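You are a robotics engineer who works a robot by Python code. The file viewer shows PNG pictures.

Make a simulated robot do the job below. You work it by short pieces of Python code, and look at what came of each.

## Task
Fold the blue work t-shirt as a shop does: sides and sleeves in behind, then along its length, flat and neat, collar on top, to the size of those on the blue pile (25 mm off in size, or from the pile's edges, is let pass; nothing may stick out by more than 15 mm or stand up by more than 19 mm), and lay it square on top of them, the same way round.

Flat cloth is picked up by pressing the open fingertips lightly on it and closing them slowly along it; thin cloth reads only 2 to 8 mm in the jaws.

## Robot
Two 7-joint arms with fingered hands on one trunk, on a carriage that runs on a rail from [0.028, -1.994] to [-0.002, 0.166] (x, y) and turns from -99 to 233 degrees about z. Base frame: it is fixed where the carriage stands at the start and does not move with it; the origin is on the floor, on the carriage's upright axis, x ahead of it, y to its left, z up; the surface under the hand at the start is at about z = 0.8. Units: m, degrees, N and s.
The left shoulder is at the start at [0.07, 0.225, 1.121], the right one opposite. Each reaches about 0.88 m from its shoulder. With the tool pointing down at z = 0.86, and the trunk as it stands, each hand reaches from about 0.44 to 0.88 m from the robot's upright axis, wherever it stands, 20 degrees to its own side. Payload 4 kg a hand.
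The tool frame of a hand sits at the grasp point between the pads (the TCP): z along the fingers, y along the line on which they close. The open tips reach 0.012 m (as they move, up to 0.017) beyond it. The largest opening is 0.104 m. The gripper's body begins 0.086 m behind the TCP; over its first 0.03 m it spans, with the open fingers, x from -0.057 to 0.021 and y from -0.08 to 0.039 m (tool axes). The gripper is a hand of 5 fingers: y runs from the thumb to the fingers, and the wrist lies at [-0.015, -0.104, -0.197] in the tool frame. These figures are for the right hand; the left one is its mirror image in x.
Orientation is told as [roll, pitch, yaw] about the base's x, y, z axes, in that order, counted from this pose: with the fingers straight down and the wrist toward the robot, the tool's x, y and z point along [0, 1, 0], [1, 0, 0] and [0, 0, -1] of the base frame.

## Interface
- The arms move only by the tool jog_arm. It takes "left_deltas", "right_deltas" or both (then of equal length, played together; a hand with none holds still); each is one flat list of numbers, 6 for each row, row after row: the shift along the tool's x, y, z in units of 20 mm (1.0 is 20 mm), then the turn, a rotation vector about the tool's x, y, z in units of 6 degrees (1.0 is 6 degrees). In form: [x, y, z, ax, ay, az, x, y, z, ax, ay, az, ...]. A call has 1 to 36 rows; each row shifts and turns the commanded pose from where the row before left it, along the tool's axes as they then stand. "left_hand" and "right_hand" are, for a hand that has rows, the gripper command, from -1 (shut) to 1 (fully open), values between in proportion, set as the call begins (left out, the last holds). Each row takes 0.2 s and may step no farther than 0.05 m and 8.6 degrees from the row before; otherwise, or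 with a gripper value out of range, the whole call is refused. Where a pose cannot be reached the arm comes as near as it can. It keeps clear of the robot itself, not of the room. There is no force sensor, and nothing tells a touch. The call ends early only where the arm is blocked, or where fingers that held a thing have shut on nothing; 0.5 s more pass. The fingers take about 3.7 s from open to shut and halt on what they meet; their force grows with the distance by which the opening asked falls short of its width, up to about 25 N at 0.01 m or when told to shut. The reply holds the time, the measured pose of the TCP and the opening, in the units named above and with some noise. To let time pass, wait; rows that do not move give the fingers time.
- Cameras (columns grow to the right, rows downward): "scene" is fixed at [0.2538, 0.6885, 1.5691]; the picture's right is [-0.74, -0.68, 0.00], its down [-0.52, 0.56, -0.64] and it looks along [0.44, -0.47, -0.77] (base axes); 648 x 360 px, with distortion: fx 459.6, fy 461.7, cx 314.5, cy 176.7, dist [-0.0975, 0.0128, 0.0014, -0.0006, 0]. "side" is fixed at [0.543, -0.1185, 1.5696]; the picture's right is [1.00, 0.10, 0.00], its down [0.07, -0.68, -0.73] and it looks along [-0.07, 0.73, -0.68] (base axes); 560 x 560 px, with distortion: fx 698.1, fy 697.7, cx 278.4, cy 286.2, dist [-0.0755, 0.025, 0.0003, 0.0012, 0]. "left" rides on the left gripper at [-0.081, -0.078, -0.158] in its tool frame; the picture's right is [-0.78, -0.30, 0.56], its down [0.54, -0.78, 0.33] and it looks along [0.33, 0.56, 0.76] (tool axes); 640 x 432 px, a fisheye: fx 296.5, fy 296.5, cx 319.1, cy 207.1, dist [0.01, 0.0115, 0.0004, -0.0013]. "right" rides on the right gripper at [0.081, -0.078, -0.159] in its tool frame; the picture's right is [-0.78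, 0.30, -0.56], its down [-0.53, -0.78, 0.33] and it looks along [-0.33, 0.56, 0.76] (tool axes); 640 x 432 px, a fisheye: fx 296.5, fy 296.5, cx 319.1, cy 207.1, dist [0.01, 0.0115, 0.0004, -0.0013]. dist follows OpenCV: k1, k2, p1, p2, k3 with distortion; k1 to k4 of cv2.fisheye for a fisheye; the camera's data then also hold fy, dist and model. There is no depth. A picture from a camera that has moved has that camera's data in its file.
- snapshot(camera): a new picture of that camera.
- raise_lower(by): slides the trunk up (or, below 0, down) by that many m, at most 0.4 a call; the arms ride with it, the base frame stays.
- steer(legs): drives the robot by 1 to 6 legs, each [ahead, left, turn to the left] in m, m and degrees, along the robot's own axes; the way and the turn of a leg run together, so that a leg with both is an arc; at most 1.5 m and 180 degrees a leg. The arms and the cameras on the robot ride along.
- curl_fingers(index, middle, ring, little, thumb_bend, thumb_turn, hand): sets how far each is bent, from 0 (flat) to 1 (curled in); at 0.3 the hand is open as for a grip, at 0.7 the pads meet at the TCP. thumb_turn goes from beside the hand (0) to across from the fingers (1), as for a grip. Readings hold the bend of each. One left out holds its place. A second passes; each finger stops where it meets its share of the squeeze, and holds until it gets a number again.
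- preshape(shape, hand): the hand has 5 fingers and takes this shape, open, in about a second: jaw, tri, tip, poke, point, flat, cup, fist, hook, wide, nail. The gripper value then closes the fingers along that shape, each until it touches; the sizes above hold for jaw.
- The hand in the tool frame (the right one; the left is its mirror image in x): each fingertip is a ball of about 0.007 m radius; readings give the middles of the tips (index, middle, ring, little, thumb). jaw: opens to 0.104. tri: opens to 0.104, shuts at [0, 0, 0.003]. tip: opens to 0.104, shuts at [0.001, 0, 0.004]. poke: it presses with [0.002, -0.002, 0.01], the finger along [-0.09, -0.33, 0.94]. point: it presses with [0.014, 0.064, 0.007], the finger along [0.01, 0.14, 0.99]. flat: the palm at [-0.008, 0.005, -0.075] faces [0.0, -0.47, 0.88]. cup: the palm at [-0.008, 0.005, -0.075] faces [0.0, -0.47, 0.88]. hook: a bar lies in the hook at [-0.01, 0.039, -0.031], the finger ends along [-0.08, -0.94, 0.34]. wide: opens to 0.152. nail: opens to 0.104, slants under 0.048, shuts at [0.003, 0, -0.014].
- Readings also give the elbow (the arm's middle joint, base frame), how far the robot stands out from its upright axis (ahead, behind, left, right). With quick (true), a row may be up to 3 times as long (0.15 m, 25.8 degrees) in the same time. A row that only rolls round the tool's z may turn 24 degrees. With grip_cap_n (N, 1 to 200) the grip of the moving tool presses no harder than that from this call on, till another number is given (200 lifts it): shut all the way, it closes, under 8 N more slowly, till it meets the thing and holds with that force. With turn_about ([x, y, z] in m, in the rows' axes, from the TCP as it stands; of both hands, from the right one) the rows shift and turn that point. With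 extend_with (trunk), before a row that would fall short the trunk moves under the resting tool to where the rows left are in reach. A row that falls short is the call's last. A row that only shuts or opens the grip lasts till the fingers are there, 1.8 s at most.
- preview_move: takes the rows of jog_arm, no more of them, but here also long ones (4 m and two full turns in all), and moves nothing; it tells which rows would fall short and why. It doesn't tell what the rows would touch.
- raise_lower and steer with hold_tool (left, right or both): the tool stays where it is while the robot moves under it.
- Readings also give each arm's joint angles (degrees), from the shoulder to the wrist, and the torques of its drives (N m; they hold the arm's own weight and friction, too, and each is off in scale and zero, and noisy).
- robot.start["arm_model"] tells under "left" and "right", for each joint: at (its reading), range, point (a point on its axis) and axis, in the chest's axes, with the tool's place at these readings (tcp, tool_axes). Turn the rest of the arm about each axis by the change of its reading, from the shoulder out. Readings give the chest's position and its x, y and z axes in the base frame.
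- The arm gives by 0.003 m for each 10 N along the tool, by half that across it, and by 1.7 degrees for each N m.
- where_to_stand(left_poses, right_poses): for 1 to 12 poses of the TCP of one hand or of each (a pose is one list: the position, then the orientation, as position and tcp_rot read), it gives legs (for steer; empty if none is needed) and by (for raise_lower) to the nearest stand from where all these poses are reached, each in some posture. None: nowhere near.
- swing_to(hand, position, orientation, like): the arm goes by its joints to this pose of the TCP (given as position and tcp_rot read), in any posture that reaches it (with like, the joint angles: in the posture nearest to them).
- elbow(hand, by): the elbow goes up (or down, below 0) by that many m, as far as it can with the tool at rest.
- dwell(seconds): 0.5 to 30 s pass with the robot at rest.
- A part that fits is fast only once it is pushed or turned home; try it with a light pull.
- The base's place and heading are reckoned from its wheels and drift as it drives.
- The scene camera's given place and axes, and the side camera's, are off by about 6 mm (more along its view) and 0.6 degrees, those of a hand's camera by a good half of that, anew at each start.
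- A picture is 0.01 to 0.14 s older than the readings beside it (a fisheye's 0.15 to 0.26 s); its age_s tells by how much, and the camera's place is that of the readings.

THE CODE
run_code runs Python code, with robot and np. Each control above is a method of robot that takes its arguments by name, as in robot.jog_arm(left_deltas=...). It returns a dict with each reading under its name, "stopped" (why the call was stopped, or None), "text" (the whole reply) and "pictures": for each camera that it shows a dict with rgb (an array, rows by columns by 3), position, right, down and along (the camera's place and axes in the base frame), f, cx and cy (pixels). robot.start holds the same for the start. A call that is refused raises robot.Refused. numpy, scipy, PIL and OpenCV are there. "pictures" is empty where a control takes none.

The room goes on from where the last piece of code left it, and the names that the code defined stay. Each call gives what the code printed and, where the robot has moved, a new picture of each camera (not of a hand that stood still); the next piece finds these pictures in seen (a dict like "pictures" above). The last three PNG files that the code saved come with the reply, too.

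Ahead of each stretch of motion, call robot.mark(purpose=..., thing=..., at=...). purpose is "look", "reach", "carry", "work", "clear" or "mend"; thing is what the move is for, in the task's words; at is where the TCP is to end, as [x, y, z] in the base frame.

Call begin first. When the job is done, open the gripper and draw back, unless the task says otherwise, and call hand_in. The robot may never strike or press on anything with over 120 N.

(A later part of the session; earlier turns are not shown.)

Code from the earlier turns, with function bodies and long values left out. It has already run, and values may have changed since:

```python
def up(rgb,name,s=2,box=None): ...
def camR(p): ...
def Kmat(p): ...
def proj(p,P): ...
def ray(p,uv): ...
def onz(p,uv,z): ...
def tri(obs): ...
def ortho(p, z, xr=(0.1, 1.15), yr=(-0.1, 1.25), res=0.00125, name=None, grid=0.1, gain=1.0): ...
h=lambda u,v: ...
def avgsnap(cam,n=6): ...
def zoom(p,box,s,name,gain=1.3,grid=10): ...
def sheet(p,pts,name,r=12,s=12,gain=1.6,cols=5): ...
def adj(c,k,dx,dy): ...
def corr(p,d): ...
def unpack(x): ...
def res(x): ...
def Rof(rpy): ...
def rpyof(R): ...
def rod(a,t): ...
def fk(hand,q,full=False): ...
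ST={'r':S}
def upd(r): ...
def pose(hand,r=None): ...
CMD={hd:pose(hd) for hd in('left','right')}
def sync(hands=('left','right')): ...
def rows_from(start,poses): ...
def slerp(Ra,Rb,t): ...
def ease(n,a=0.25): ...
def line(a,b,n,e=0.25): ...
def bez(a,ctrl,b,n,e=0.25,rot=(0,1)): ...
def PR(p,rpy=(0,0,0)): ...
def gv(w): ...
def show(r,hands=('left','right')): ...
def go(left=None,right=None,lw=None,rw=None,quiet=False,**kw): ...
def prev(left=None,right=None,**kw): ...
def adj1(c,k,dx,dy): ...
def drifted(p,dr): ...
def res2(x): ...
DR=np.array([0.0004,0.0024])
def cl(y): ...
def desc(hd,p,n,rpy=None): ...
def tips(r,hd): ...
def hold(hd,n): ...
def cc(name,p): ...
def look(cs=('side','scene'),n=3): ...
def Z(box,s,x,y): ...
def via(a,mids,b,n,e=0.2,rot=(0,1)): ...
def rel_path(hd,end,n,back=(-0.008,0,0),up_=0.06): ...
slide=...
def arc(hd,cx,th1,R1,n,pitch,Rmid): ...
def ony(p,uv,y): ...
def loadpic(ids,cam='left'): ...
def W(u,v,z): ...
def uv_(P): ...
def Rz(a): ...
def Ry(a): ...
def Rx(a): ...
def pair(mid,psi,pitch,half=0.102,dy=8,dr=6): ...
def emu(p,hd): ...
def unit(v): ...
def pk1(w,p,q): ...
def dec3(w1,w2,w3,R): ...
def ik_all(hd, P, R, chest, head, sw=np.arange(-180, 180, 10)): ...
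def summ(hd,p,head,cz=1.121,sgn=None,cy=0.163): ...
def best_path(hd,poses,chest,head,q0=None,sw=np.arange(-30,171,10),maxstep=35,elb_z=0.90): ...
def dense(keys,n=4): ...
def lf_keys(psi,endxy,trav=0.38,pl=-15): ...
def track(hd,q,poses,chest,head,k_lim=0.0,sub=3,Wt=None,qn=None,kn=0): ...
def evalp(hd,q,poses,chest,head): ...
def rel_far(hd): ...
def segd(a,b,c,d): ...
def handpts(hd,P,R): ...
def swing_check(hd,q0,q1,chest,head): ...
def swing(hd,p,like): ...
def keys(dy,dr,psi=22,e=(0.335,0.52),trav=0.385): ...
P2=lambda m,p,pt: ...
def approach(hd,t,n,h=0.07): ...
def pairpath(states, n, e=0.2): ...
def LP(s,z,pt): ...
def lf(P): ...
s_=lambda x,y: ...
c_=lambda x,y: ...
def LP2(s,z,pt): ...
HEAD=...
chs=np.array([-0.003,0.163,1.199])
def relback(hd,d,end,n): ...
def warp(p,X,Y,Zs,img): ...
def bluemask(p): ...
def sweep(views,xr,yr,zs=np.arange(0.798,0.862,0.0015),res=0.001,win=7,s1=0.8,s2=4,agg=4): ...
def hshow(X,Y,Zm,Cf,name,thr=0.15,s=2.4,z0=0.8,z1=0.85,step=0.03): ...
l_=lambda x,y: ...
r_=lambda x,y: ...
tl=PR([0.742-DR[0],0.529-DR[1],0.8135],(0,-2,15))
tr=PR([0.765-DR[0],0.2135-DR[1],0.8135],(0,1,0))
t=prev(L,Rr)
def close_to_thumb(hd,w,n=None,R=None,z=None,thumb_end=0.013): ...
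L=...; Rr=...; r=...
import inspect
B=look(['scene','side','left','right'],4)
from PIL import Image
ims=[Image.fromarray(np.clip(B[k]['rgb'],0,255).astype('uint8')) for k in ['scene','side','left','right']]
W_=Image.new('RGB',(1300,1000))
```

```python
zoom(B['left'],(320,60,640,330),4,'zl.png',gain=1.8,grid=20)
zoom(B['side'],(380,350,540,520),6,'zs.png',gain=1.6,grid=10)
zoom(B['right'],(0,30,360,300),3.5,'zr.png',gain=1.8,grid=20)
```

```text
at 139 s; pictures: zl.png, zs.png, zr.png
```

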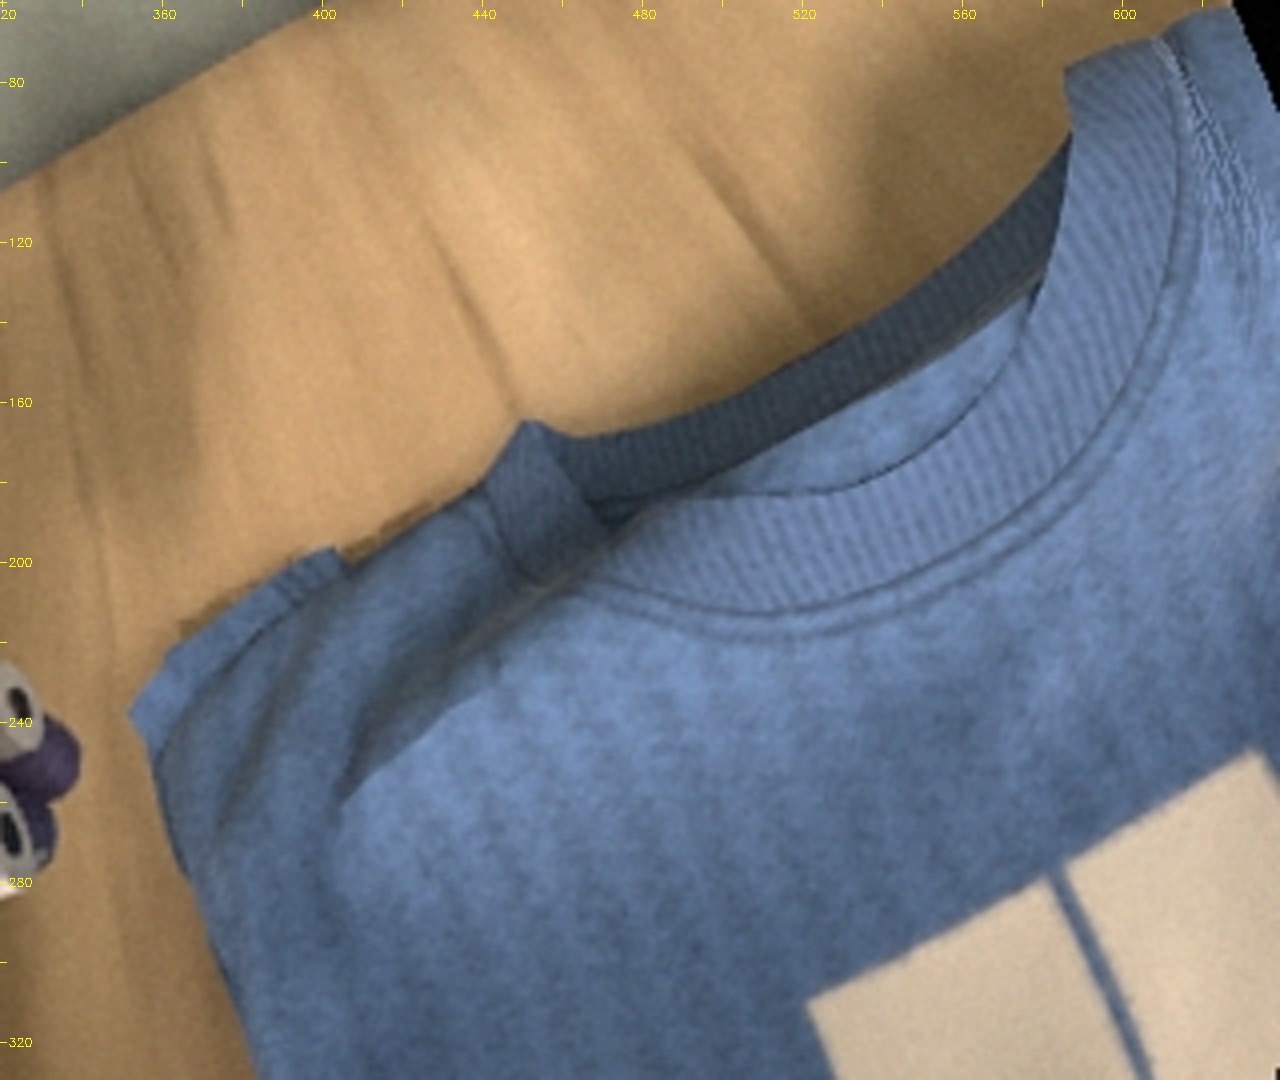

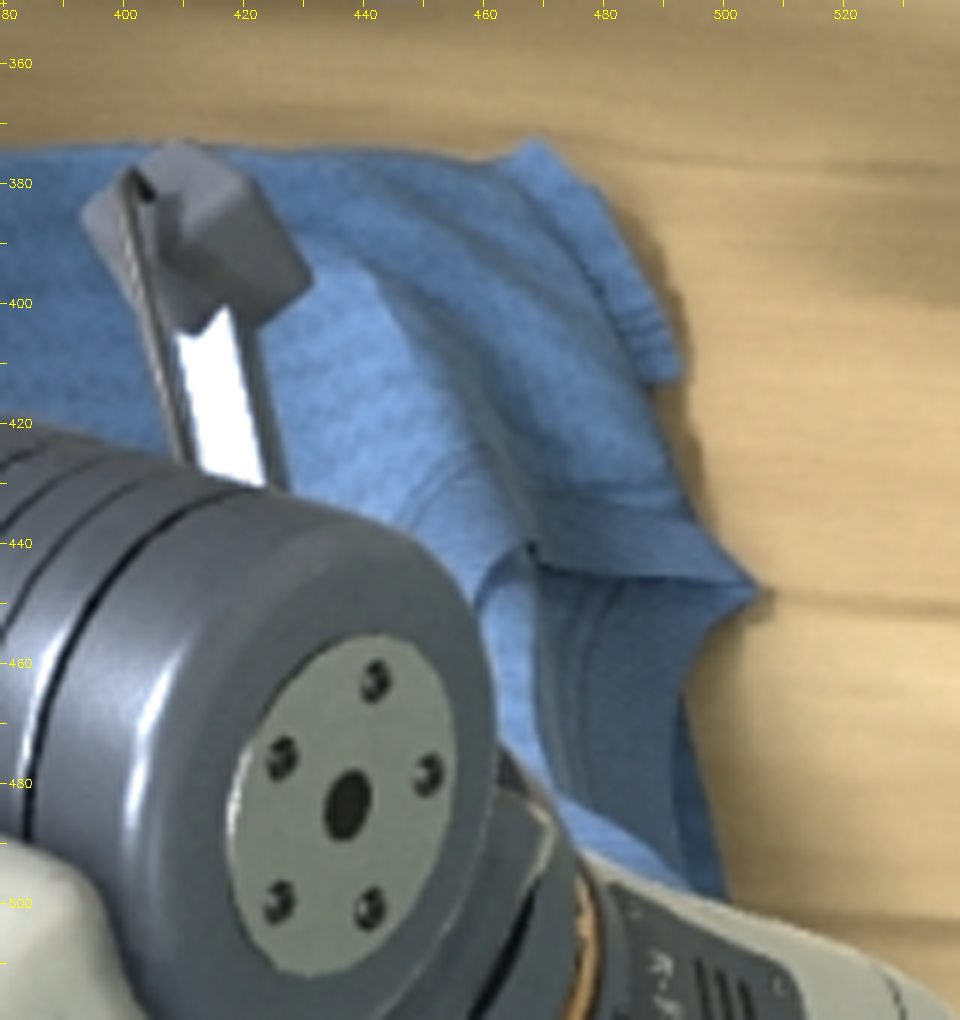

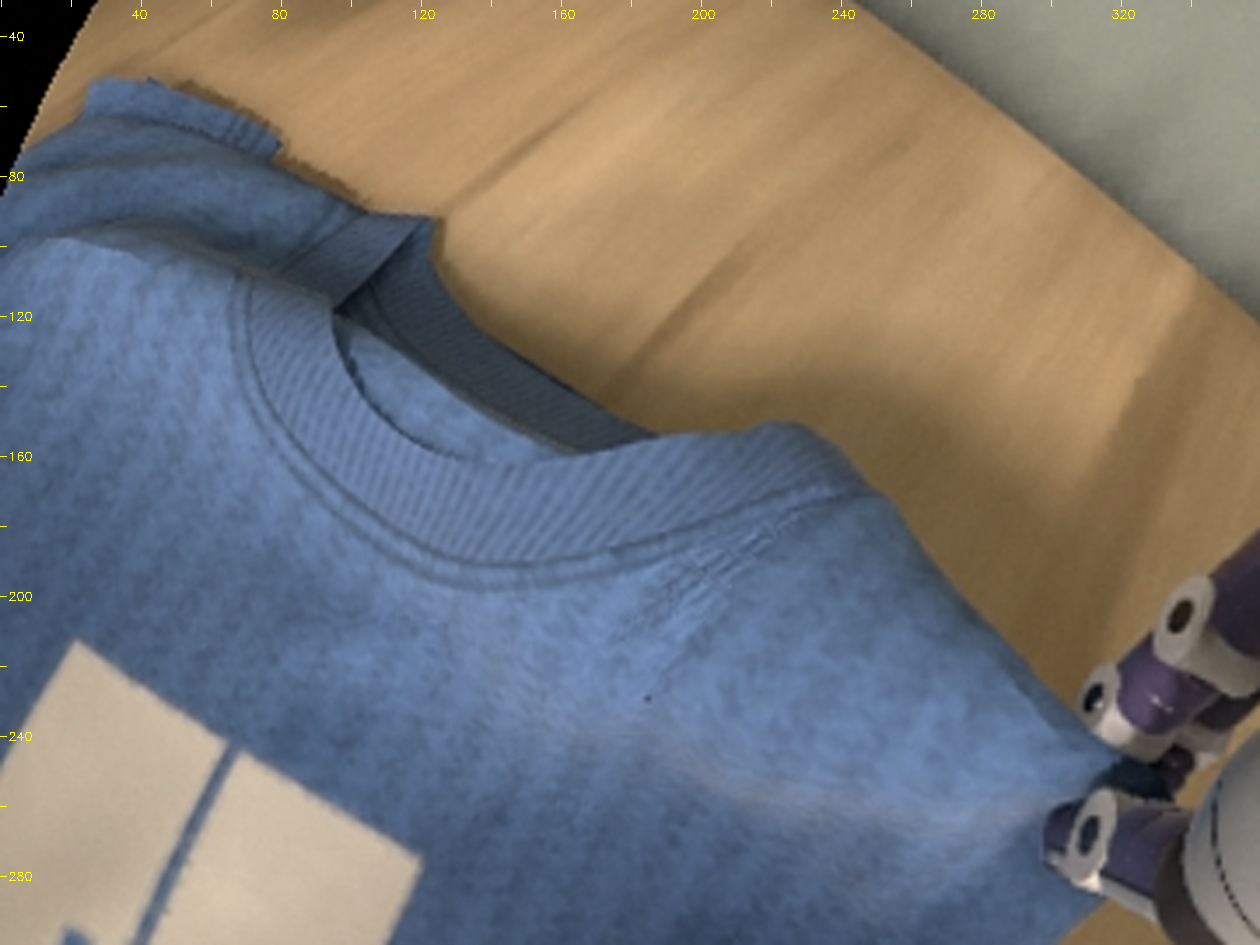

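```python
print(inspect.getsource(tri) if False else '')
def T(name,*obs):
    r=tri([(B[c],uv) for c,uv in obs]); print(name, r)
    return r
zl=lambda x,y:(320+x/4,60+y/4)
zs=lambda x,y:(380+x/6,350+y/6)
zr=lambda x,y:(0+x/3.5,30+y/3.5)
T('collar tip L',('left',zl(525,422)),('side',zs(762,592)),('right',zr(432,218)))
T('hem piece inner',('left',zl(335,548)),('side',zs(682,378)),('right',zr(282,147)))
T('hem corner',('left',zl(130,712)),('side',zs(535,138)),('right',zr(92,82)))
T('collar base L',('left',zl(478,488)),('side',zs(695,512)),('right',zr(365,210)))
T('collar tip R',('left',zl(1065,72)),('right',zr(770,425)))
T('print cornerL',('left',zl(807,1003)),('side',(291,441))) 
X,Y,Zm,Cf=sweep([B['left'],B['right'],B['side']],(0.62,0.88),(0.28,0.60),zs=np.arange(0.797,0.91,0.002))
hshow(X,Y,Zm,Cf,'h.png',s=3,z0=0.8,z1=0.9,step=0.02)
ortho(B['left'],0.815,(0.62,0.88),(0.34,0.60),res=0.0003,name='o.png',grid=0.02,gain=1.8)
```

```text
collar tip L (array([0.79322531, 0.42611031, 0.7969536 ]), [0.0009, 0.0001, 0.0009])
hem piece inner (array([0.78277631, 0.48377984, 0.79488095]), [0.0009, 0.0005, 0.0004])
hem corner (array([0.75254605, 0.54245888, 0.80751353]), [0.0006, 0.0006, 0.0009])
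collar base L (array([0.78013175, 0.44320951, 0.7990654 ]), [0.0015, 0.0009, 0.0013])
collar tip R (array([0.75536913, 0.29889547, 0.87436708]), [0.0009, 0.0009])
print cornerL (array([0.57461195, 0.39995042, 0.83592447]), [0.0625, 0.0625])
at 139 s; pictures: h.png, o.png
```

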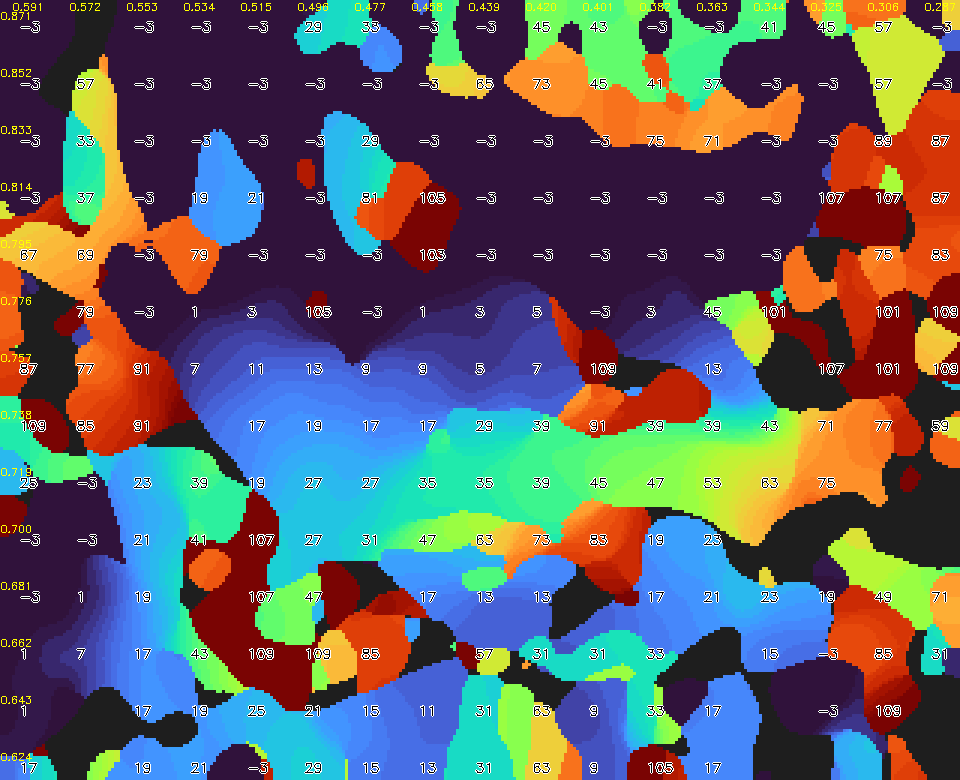

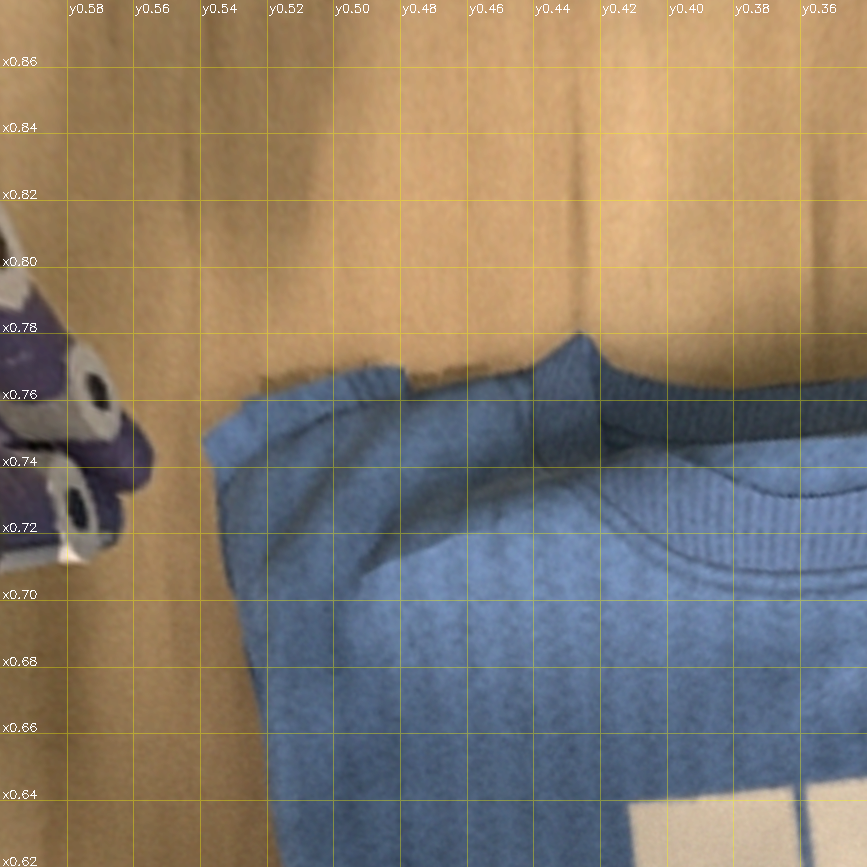

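```python
print(CMD['left'][0],rpyof(CMD['left'][1]),CMD['right'][0],rpyof(CMD['right'][1]))
print(chs,HEAD)
qL=np.array(ST['r']['left_joint angles']); qR=np.array(ST['r']['right_joint angles'])
for pitch in (0,-4,-8):
    Lp=line(CMD['left'],PR((0.785,0.455,0.872),(0,pitch,12)),8)+line(PR((0.785,0.455,0.872),(0,pitch,12)),PR((0.80,0.455,0.812),(0,pitch,12)),4)
    print(pitch, evalp('left',qL,Lp,chs,HEAD))
    print(prev(Lp,None)[:300] if isinstance(prev(Lp,None),str) else prev(Lp,None))
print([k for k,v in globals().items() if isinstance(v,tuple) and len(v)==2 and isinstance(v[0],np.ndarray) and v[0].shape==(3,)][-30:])
```

```text
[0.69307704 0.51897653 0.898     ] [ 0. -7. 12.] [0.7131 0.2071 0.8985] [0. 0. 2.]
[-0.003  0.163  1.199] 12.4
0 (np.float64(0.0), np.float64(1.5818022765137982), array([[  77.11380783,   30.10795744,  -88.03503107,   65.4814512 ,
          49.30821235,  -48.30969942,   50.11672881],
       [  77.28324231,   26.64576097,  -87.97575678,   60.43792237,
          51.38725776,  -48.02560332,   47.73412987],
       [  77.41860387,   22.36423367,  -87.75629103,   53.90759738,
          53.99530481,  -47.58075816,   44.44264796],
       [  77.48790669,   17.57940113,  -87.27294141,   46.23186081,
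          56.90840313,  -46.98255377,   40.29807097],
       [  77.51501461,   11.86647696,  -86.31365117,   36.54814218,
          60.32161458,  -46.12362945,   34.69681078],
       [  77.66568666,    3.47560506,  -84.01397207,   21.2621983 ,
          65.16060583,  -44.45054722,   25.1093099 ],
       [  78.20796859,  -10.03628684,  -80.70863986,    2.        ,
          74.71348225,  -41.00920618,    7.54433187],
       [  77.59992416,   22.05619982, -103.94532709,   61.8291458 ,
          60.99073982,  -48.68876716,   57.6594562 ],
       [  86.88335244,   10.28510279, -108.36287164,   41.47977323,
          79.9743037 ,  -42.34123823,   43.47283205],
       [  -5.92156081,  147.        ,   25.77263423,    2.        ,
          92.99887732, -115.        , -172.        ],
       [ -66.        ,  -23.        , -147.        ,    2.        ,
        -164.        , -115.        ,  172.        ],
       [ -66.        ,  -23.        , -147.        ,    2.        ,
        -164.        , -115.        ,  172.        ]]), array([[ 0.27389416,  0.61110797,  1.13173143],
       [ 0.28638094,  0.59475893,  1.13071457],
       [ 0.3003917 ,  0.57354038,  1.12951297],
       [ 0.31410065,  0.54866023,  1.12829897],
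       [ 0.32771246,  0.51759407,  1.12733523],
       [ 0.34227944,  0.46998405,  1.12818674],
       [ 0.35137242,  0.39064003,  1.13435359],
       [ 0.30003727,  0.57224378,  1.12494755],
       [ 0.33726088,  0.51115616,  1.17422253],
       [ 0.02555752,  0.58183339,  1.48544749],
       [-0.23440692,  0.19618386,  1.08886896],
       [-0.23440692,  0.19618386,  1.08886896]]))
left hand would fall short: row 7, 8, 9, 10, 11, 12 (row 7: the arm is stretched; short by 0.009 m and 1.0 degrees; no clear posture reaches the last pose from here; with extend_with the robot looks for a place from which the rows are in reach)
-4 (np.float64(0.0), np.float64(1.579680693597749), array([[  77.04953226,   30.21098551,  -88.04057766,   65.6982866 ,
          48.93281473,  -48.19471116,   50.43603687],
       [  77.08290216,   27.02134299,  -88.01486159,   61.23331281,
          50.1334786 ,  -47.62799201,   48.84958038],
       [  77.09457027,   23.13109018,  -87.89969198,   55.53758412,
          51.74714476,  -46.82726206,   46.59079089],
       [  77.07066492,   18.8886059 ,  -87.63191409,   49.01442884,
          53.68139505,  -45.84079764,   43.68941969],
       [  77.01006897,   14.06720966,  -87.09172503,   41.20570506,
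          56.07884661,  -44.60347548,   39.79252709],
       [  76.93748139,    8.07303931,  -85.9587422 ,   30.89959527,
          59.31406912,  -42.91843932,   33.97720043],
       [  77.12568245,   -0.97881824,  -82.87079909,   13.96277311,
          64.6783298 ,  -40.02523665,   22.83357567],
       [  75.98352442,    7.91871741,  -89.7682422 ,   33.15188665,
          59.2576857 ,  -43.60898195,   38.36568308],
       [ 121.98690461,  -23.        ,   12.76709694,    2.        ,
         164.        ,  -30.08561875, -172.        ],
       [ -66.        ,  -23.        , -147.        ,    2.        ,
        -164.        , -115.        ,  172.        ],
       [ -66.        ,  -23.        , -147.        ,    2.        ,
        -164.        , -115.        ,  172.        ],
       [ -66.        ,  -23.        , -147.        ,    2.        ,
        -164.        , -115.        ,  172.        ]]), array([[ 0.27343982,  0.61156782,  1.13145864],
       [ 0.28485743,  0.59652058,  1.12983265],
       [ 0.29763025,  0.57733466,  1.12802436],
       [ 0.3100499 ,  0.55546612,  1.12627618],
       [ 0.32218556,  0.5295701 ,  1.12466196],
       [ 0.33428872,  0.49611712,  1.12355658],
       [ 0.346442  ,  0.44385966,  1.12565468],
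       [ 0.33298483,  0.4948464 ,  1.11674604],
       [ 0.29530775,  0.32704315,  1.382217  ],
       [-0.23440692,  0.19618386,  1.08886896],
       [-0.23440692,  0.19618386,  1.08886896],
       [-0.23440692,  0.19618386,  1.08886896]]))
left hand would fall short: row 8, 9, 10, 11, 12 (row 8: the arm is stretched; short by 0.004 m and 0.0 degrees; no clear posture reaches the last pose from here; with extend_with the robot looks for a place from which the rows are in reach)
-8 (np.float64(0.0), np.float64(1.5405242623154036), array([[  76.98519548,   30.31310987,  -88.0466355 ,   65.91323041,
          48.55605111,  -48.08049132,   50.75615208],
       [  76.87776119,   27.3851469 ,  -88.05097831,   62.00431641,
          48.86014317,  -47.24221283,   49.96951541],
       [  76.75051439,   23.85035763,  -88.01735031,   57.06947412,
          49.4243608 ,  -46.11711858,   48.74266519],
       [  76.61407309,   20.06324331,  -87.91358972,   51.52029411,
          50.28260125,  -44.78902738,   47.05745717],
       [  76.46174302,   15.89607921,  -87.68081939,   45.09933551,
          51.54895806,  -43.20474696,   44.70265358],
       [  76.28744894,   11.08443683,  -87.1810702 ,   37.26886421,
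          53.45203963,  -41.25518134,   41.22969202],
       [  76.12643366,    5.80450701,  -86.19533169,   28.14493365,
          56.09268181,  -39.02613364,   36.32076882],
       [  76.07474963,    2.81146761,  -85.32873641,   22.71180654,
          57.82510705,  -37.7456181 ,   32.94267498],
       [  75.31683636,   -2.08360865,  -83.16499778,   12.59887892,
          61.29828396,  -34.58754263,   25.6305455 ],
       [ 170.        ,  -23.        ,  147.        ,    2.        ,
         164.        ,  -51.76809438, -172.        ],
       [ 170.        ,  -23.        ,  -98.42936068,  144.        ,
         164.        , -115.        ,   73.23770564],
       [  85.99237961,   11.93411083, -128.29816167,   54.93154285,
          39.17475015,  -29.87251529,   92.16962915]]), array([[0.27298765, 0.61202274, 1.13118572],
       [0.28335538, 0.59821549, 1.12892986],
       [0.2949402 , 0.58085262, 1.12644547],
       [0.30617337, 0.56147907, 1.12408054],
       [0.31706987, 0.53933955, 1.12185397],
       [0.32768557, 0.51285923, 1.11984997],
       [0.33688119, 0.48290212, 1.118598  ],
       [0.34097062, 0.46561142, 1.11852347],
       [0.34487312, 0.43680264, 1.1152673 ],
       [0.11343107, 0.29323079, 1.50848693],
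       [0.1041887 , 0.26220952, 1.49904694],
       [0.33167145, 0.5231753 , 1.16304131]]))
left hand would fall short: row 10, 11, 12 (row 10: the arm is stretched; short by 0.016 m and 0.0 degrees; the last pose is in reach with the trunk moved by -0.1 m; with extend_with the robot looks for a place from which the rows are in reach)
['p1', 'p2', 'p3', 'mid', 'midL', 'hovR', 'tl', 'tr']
at 142 s; pictures: scene, side
```

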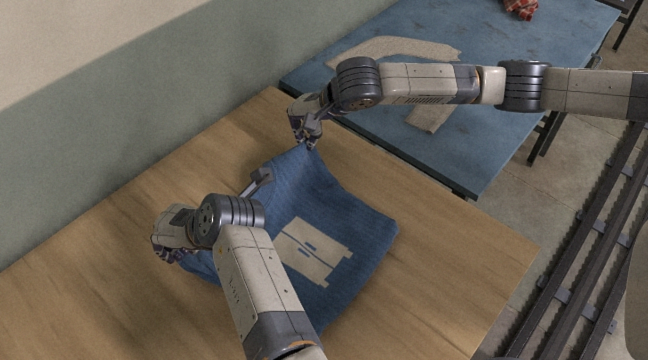

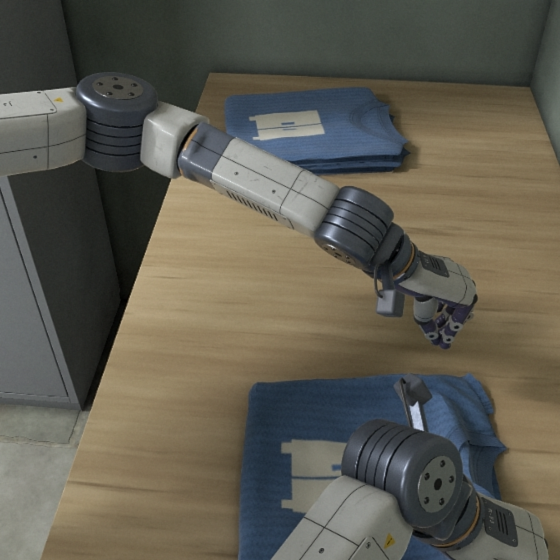

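```python
for x in (0.72,0.73,0.74,0.75):
  for yaw in (0,12):
    out=[]
    for pitch in (8,5,2,0):
        Lp=line(CMD['left'],PR((x,0.445,0.87),(0,pitch,yaw)),6)+line(PR((x,0.445,0.87),(0,pitch,yaw)),PR((x,0.445,0.816),(0,pitch,yaw)),3)
        e=evalp('left',qL,Lp,chs,HEAD)
        out.append((pitch,round(float(e[1]),4),round(float(e[2][-1][3]))))
    print(x,yaw,out)
B=look(['side','left','right'],6)
X,Y,Zm,Cf=sweep([B['left'],B['right']],(0.66,0.82),(0.38,0.56),zs=np.arange(0.793,0.865,0.001),win=5,agg=3)
hshow(X,Y,Zm,Cf,'h.png',s=5,z0=0.795,z1=0.86,step=0.01)
```

```text
0.72 0 [(8, 0.0, 25), (5, 0.0, 33), (2, 0.0, 39), (0, 0.0, 42)]
0.72 12 [(8, 0.0, 27), (5, 0.0, 35), (2, 0.0, 41), (0, 0.0, 44)]
0.73 0 [(8, 0.0077, 18), (5, 0.0, 24), (2, 0.0, 32), (0, 0.0, 37)]
0.73 12 [(8, 0.0, 13), (5, 0.0, 27), (2, 0.0, 34), (0, 0.0, 38)]
0.74 0 [(8, 0.1124, 21), (5, 0.0212, 2), (2, 0.0, 23), (0, 0.0, 29)]
0.74 12 [(8, 1.3704, 2), (5, 0.0, 11), (2, 0.0, 26), (0, 0.0, 31)]
0.75 0 [(8, 1.5347, 2), (5, 0.0714, 2), (2, 0.0655, 2), (0, 0.0, 18)]
0.75 12 [(8, 1.3784, 2), (5, 0.8583, 2), (2, 0.0003, 7), (0, 0.0, 22)]
at 150 s; pictures: h.png
```

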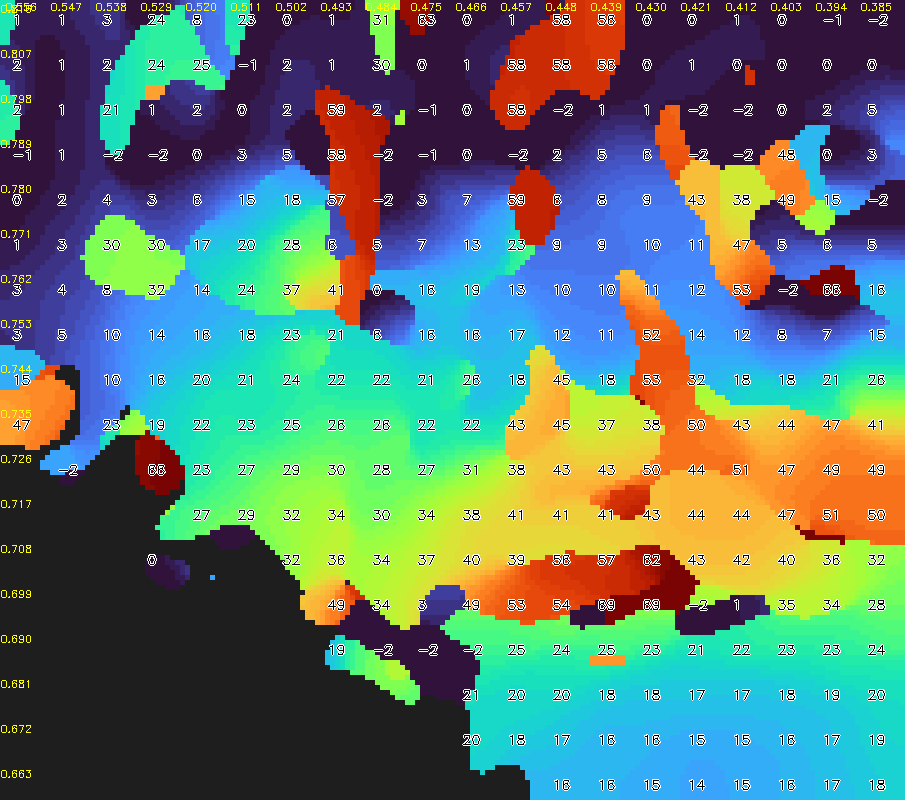

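```python
tgt=PR((0.7312,0.4455,0.8240),(0,2,13))
robot.mark(purpose='mend',thing='left shoulder of the blue work t-shirt',at=list(tgt[0]))
Lp=bez(CMD['left'],np.array([0.7312,0.4455,0.90]),tgt,11,rot=(0,0.75))
print(np.round([p[0] for p in Lp],3))
print(prev(Lp,None))
```

```text
Traceback (most recent call last):
  File "code70", line 4, in <module>
    Lp=bez(CMD['left'],np.array([0.7312,0.4455,0.90]),tgt,11,rot=(0,0.75))
  File "code7", line 33, in bez
    tt=np.linspace(0,1,200); Q=np.array(pts)[None].repeat(200,0)
                               ~~~~~~~~^^^^^
ValueError: setting an array element with a sequence. The requested array has an inhomogeneous shape after 1 dimensions. The detected shape was (5,) + inhomogeneous part.
at 150 s; pictures: none, as the robot has not moved
```

```python
Lp=bez(CMD['left'],[np.array([0.7312,0.4455,0.905])],tgt,11,rot=(0,0.75))
print(np.round([p[0] for p in Lp],3))
print(prev(Lp,None))
import dis
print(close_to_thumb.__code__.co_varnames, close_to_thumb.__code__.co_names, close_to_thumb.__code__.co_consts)
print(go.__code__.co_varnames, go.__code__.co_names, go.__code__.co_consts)
sv=CMD['left']; CMD['left']=tgt
try:
    c=close_to_thumb('left',0.058)
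    print(len(c)); print(np.round([p[0] for p in c],4))
except Exception as e: print('err',e)
CMD['left']=sv
```

```text
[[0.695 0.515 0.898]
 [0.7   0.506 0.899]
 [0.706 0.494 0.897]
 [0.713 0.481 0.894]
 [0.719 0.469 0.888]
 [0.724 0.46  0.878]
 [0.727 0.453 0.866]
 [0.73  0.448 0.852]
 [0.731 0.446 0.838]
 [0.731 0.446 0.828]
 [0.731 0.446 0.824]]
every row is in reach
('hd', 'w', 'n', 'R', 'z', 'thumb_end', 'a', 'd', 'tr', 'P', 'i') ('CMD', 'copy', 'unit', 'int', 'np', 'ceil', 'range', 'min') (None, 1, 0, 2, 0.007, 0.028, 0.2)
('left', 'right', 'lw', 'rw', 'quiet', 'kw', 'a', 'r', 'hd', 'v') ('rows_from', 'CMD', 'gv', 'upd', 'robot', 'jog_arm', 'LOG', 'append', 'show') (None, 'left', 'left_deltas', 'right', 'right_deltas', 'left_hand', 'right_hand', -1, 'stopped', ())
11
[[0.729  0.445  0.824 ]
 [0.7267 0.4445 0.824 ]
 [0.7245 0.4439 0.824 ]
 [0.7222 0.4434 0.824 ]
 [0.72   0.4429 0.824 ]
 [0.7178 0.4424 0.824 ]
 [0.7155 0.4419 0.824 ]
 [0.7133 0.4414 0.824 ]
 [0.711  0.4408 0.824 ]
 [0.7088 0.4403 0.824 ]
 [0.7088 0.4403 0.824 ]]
at 152 s; pictures: scene, side
```

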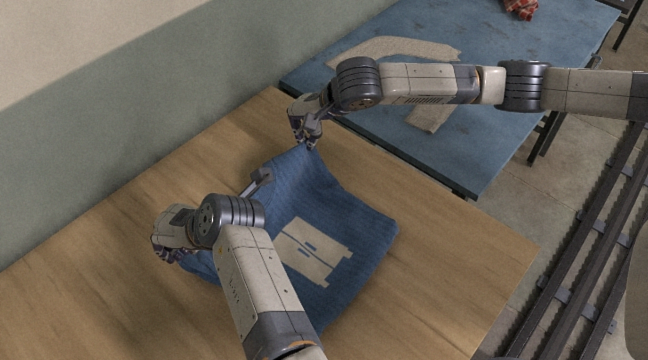

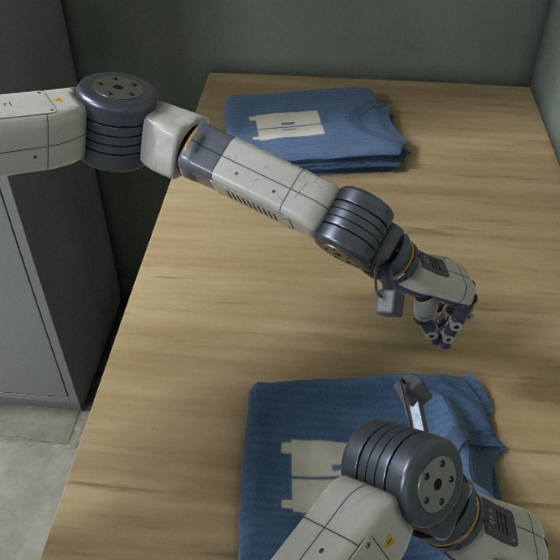

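```python
Lp=bez(CMD['left'],[np.array([0.7312,0.4455,0.915])],tgt,12,rot=(0,0.75))
r=go(left=Lp,lw=0.060)
B=look(['side','left','right'],2)
zoom(B['left'],(240,120,560,340),3.5,'zl.png',gain=1.8,grid=20)
zoom(B['right'],(0,0,300,220),3.5,'zr.png',gain=1.8,grid=20)
print(r['left_fingertips'])
```

```text
t 157.0 stopped None base [-0.0008, 0.1621, 12.4] chest [-0.0027, 0.1629, 1.1997]
  left [0.731  0.4448 0.8241] [-0.1, 1.8, 13.1] err mm [-0.2 -0.7  0.1] w 0.0593 elbow [0.326, 0.499, 1.0991] q [72.5, 8.9, -85.2, 35.7, 56.5, -47.4, 38.7]
[[-0.0058, 0.0365, 0.0039], [0.0105, 0.0368, 0.0036], [0.0273, 0.0383, -0.0007], [0.0429, 0.039, -0.013], [0.0, -0.0396, 0.0028]]
at 157 s; pictures: scene, left, side, zl.png, zr.png
```

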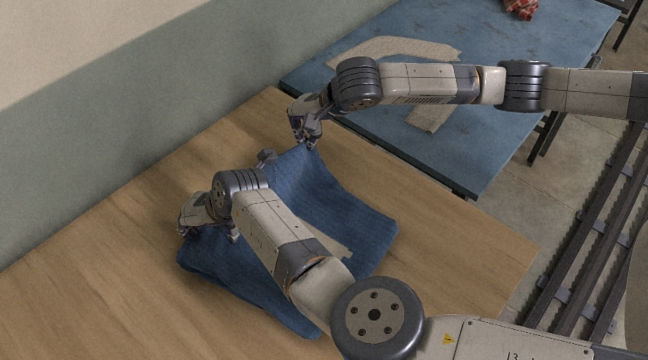

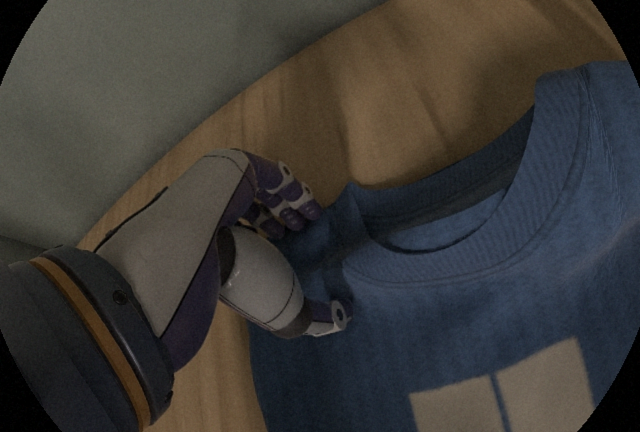

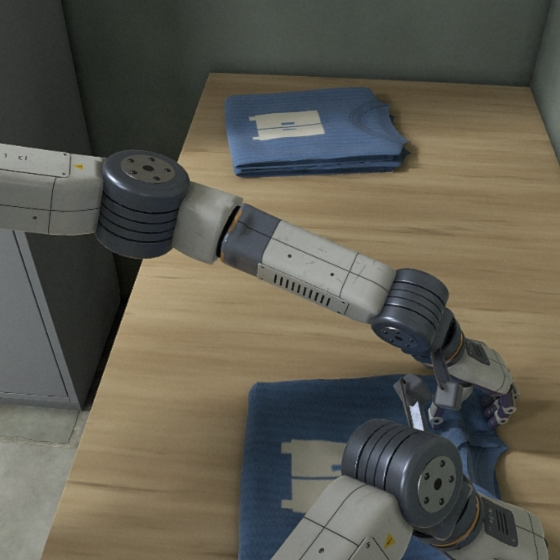

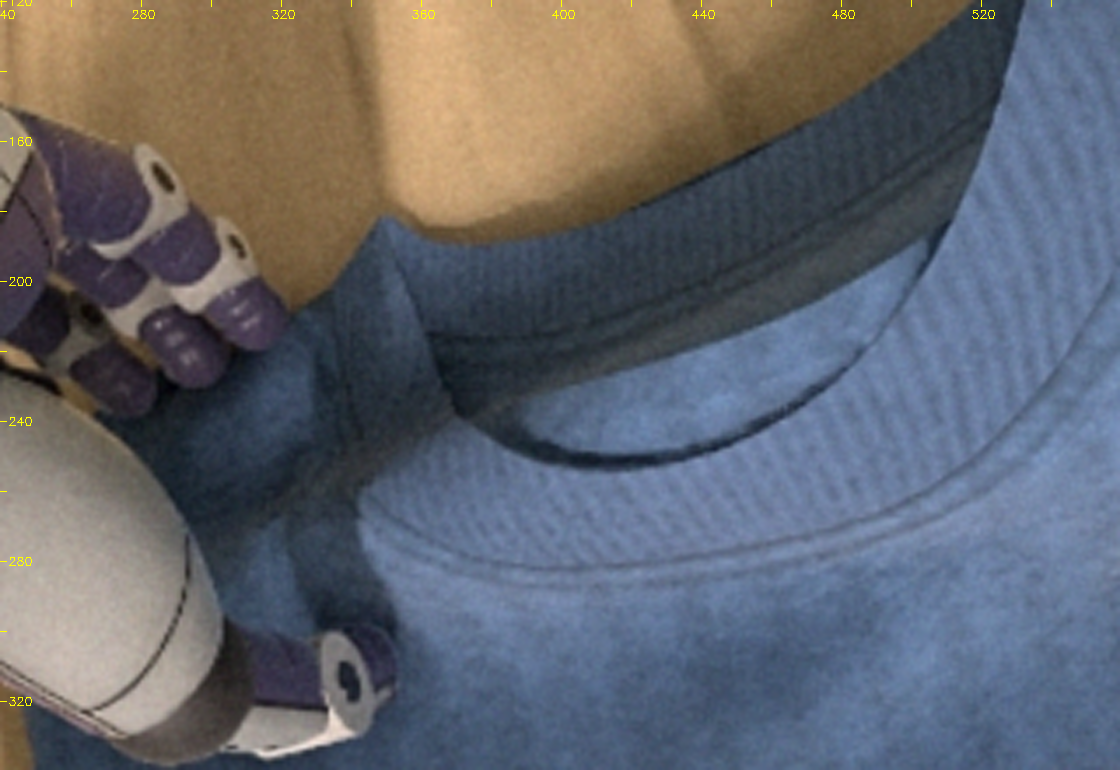

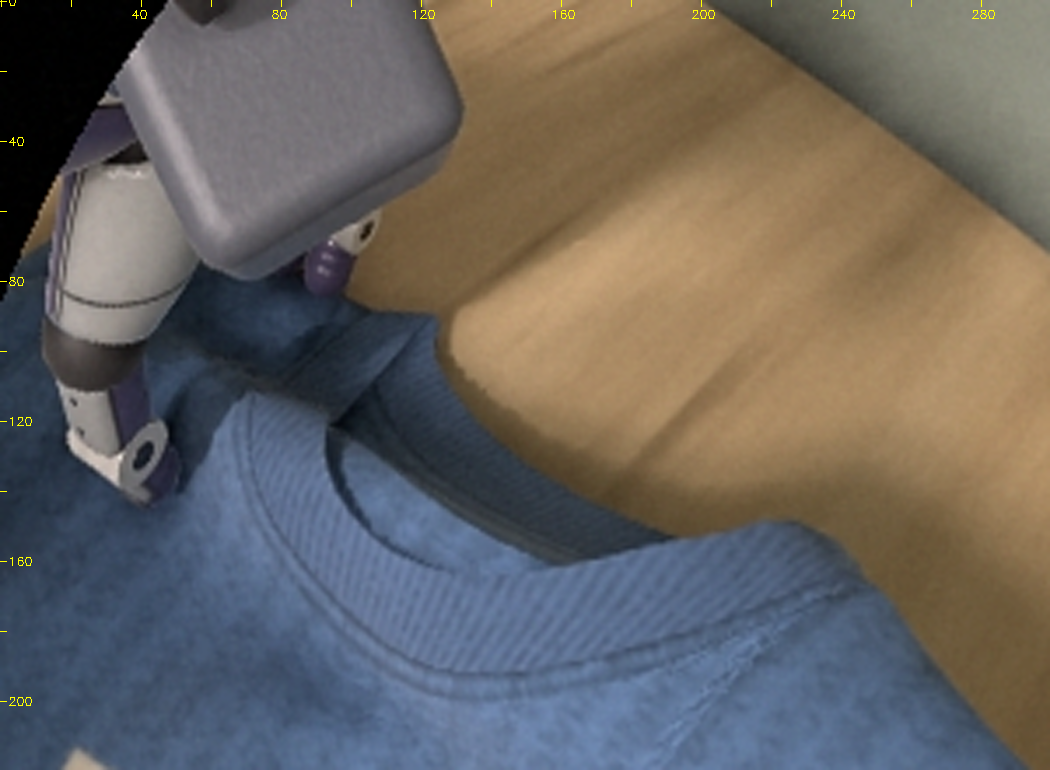

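```python
T('crest',('left',(240+360/3.5,120+490/3.5)),('right',(245/3.5,393/3.5)))
T('crest2',('left',(240+455/3.5,120+410/3.5)),('right',(328/3.5,425/3.5)))
c=close_to_thumb('left',0.060,thumb_end=0.022)
r=go(left=c,lw=0)
B=look(['left','right'],2)
zoom(B['left'],(240,120,560,340),3.5,'zl.png',gain=1.8,grid=20)
zoom(B['right'],(0,0,300,220),3.5,'zr.png',gain=1.8,grid=20)
print(r['left_fingertips'])
```

```text
crest (array([0.72305779, 0.42587331, 0.83687244]), [0.0005, 0.0005])
crest2 (array([0.73878317, 0.4142096 , 0.81639289]), [0.0008, 0.0008])
t 159.8 stopped None base [-0.0008, 0.1621, 12.4] chest [-0.0027, 0.1629, 1.1999]
  left [0.7164 0.4412 0.8234] [-0.1, 1.8, 13.1] err mm [-0.2 -0.9 -0.6] w 0.0 elbow [0.319, 0.5209, 1.102] q [73.0, 12.8, -88.7, 44.2, 55.3, -48.7, 45.0]
[[-0.0066, 0.0059, 0.0047], [0.011, 0.0025, 0.0045], [0.0287, 0.0004, 0.0014], [0.0422, 0.0009, -0.0116], [0.0001, -0.0118, 0.0039]]
at 161 s; pictures: scene, left, side, zl.png, zr.png
```

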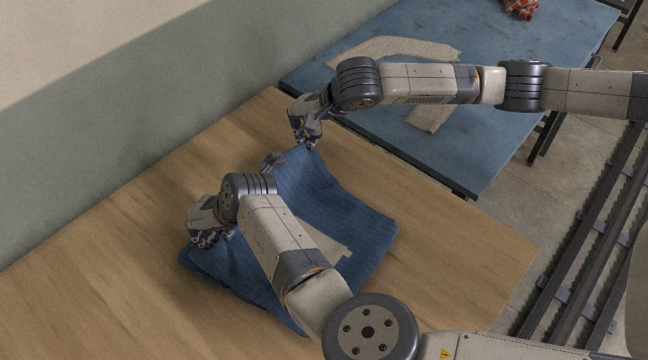

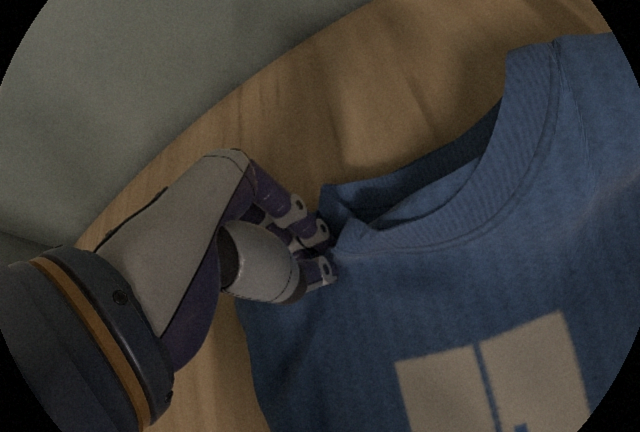

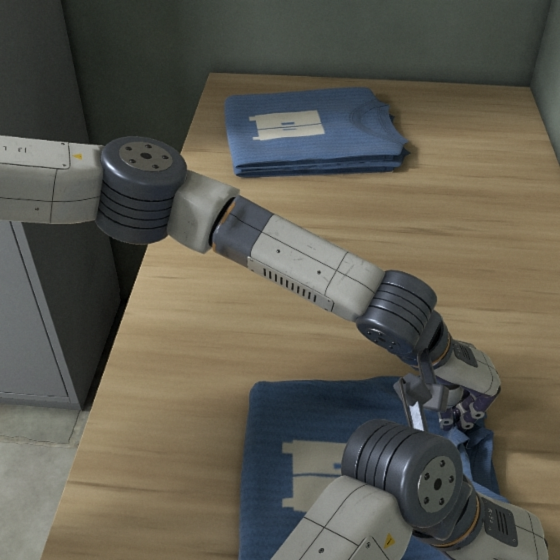

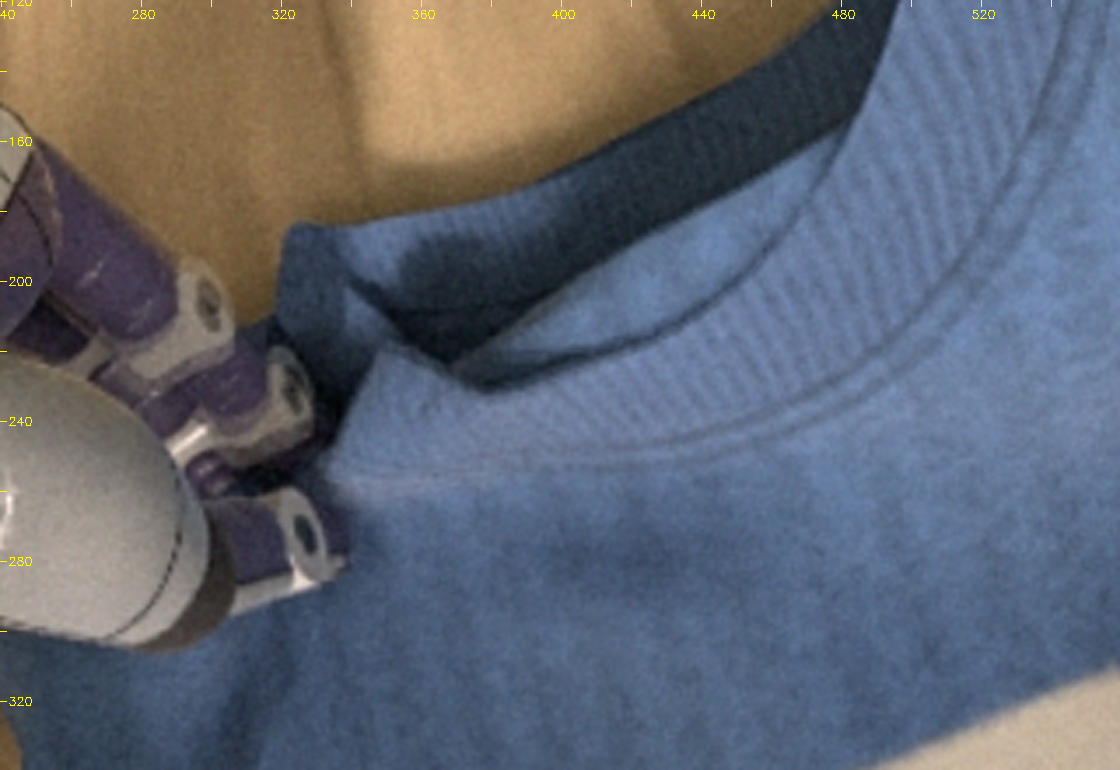

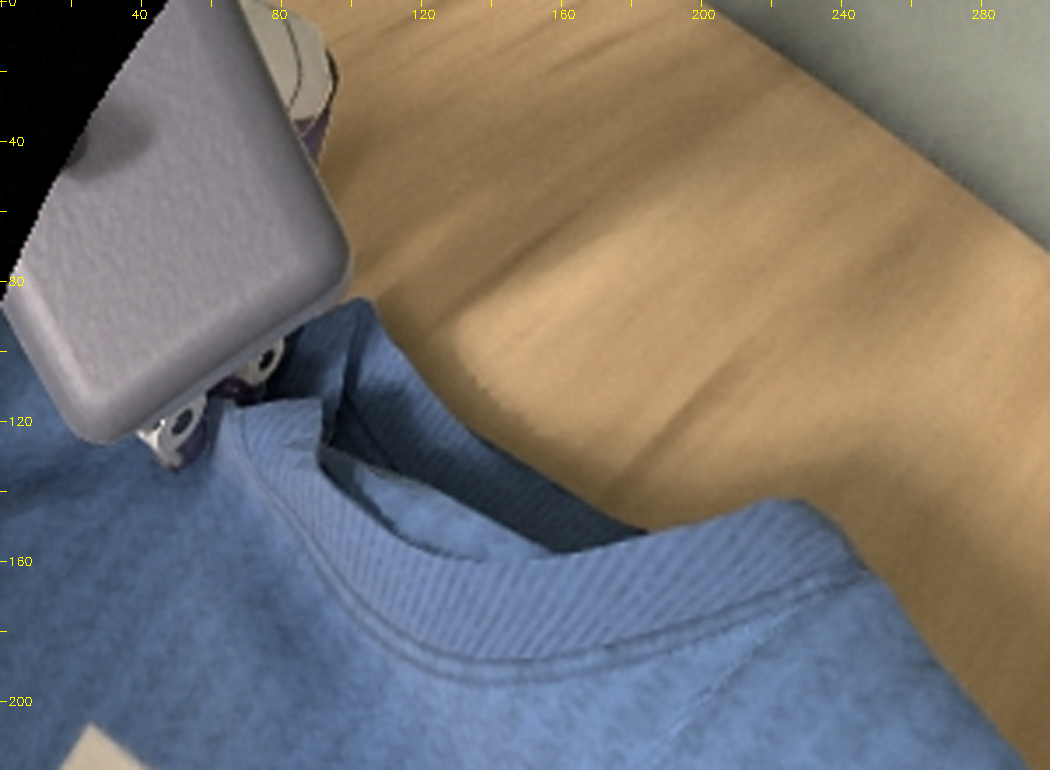

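```python
F0=np.array([0.465,0.335]); ps=np.radians(7); ES=np.array([np.cos(ps),np.sin(ps)]); EL=np.array([-np.sin(ps),np.cos(ps)])
def SL(s,l,z): 
    p=F0+s*ES+l*EL; return np.array([p[0],p[1],z])
def sl(P): d=np.array(P[:2])-F0; return np.round([d@ES,d@EL],4)
print(sl(CMD['left'][0]),sl(CMD['right'][0]))
# s,z way points
Lw=[(0.245,0.082,0.86,2,13),(0.215,0.092,0.905,1,12),(0.175,0.098,0.945,0,11),(0.125,0.10,0.975,0,10),(0.07,0.10,0.993,0,10),(0.02,0.10,0.997,0,10),(-0.025,0.10,0.985,0,10),(-0.062,0.10,0.958,0,10),(-0.092,0.10,0.922,0,10),(-0.113,0.10,0.885,0,10),(-0.126,0.10,0.852,0,10),(-0.132,0.10,0.832,0,10)]
Rw=[(0.228,-0.157,0.905,0,2),(0.208,-0.155,0.928,0,3),(0.172,-0.152,0.962,0,4),(0.12,-0.150,0.995,0,5),(0.062,-0.15,1.015,0,6),(0.008,-0.15,1.02,0,7),(-0.042,-0.15,1.005,1,7),(-0.085,-0.15,0.975,3,7),(-0.118,-0.15,0.935,4,7),(-0.142,-0.15,0.893,4,7),(-0.157,-0.15,0.855,3,7),(-0.163,-0.15,0.830,2,7)]
from scipy.interpolate import CubicSpline
def spline_path(start,W,n,ease=0.25):
    s0=list(sl(start[0]))+[start[0][2]]; r0=rpyof(start[1])
    A=np.array([s0+[r0[1],r0[2]]]+[list(w) for w in W],float)
    cs=CubicSpline(np.arange(len(A)),A)
    t=np.linspace(0,len(A)-1,n+1)[1:]
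    return [PR(SL(*a[:3]),(0,a[3],a[4])) for a in cs(t)]
LP=spline_path(CMD['left'],Lw,24); RP=spline_path(CMD['right'],Rw,24)
qL=np.array(ST['r']['left_joint angles']); qR=np.array(ST['r']['right_joint angles'])
for hd,q,P_ in (('left',qL,LP),('right',qR,RP)):
    e=evalp(hd,q,P_,chs,HEAD); print(hd,e[0],e[1]); print(np.round(e[2][::4])); print(np.round(e[2][-1])); print(np.round(e[3][::4],2))
print(prev(LP,RP))
```

```text
[0.2628 0.0757] [ 0.2307 -0.1572]
left 33.52015060913257 1.064000515154691e-11
[[  74.   15.  -89.   49.   55.  -51.   47.]
 [  81.   31.  -88.   79.   53.  -62.   56.]
 [  85.   44.  -86.  106.   54.  -73.   64.]
 [  85.   54.  -86.  127.   52.  -80.   74.]
 [  78.   59.  -91.  141.   40.  -81.   83.]
 [  66.   60. -100.  143.   21.  -79.   90.]]
[  61.   60. -103.  140.   13.  -77.   92.]
[[0.32 0.54 1.11]
 [0.27 0.62 1.15]
 [0.22 0.67 1.18]
 [0.17 0.7  1.18]
 [0.14 0.71 1.16]
 [0.12 0.71 1.12]]
right 0.0 0.02079856415399113
[[  61.   18.  -58.   72.   27.  -78.   54.]
 [  62.   21.  -57.   85.   29.  -87.   56.]
 [  61.   25.  -54.  109.   33. -105.   63.]
 [  60.   27.  -56.  129.   37. -115.   75.]
 [  61.   30.  -73.  140.   39. -115.   95.]
 [  53.   30.  -90.  141.   22. -113.  102.]]
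[  49.   31.  -97.  139.   12. -109.  104.]
[[ 0.42 -0.06  1.05]
 [ 0.42 -0.08  1.05]
 [ 0.42 -0.11  1.06]
 [ 0.41 -0.12  1.05]
 [ 0.41 -0.13  1.06]
 [ 0.38 -0.14  1.02]]
every row is in reach
at 161 s; pictures: scene, side
```

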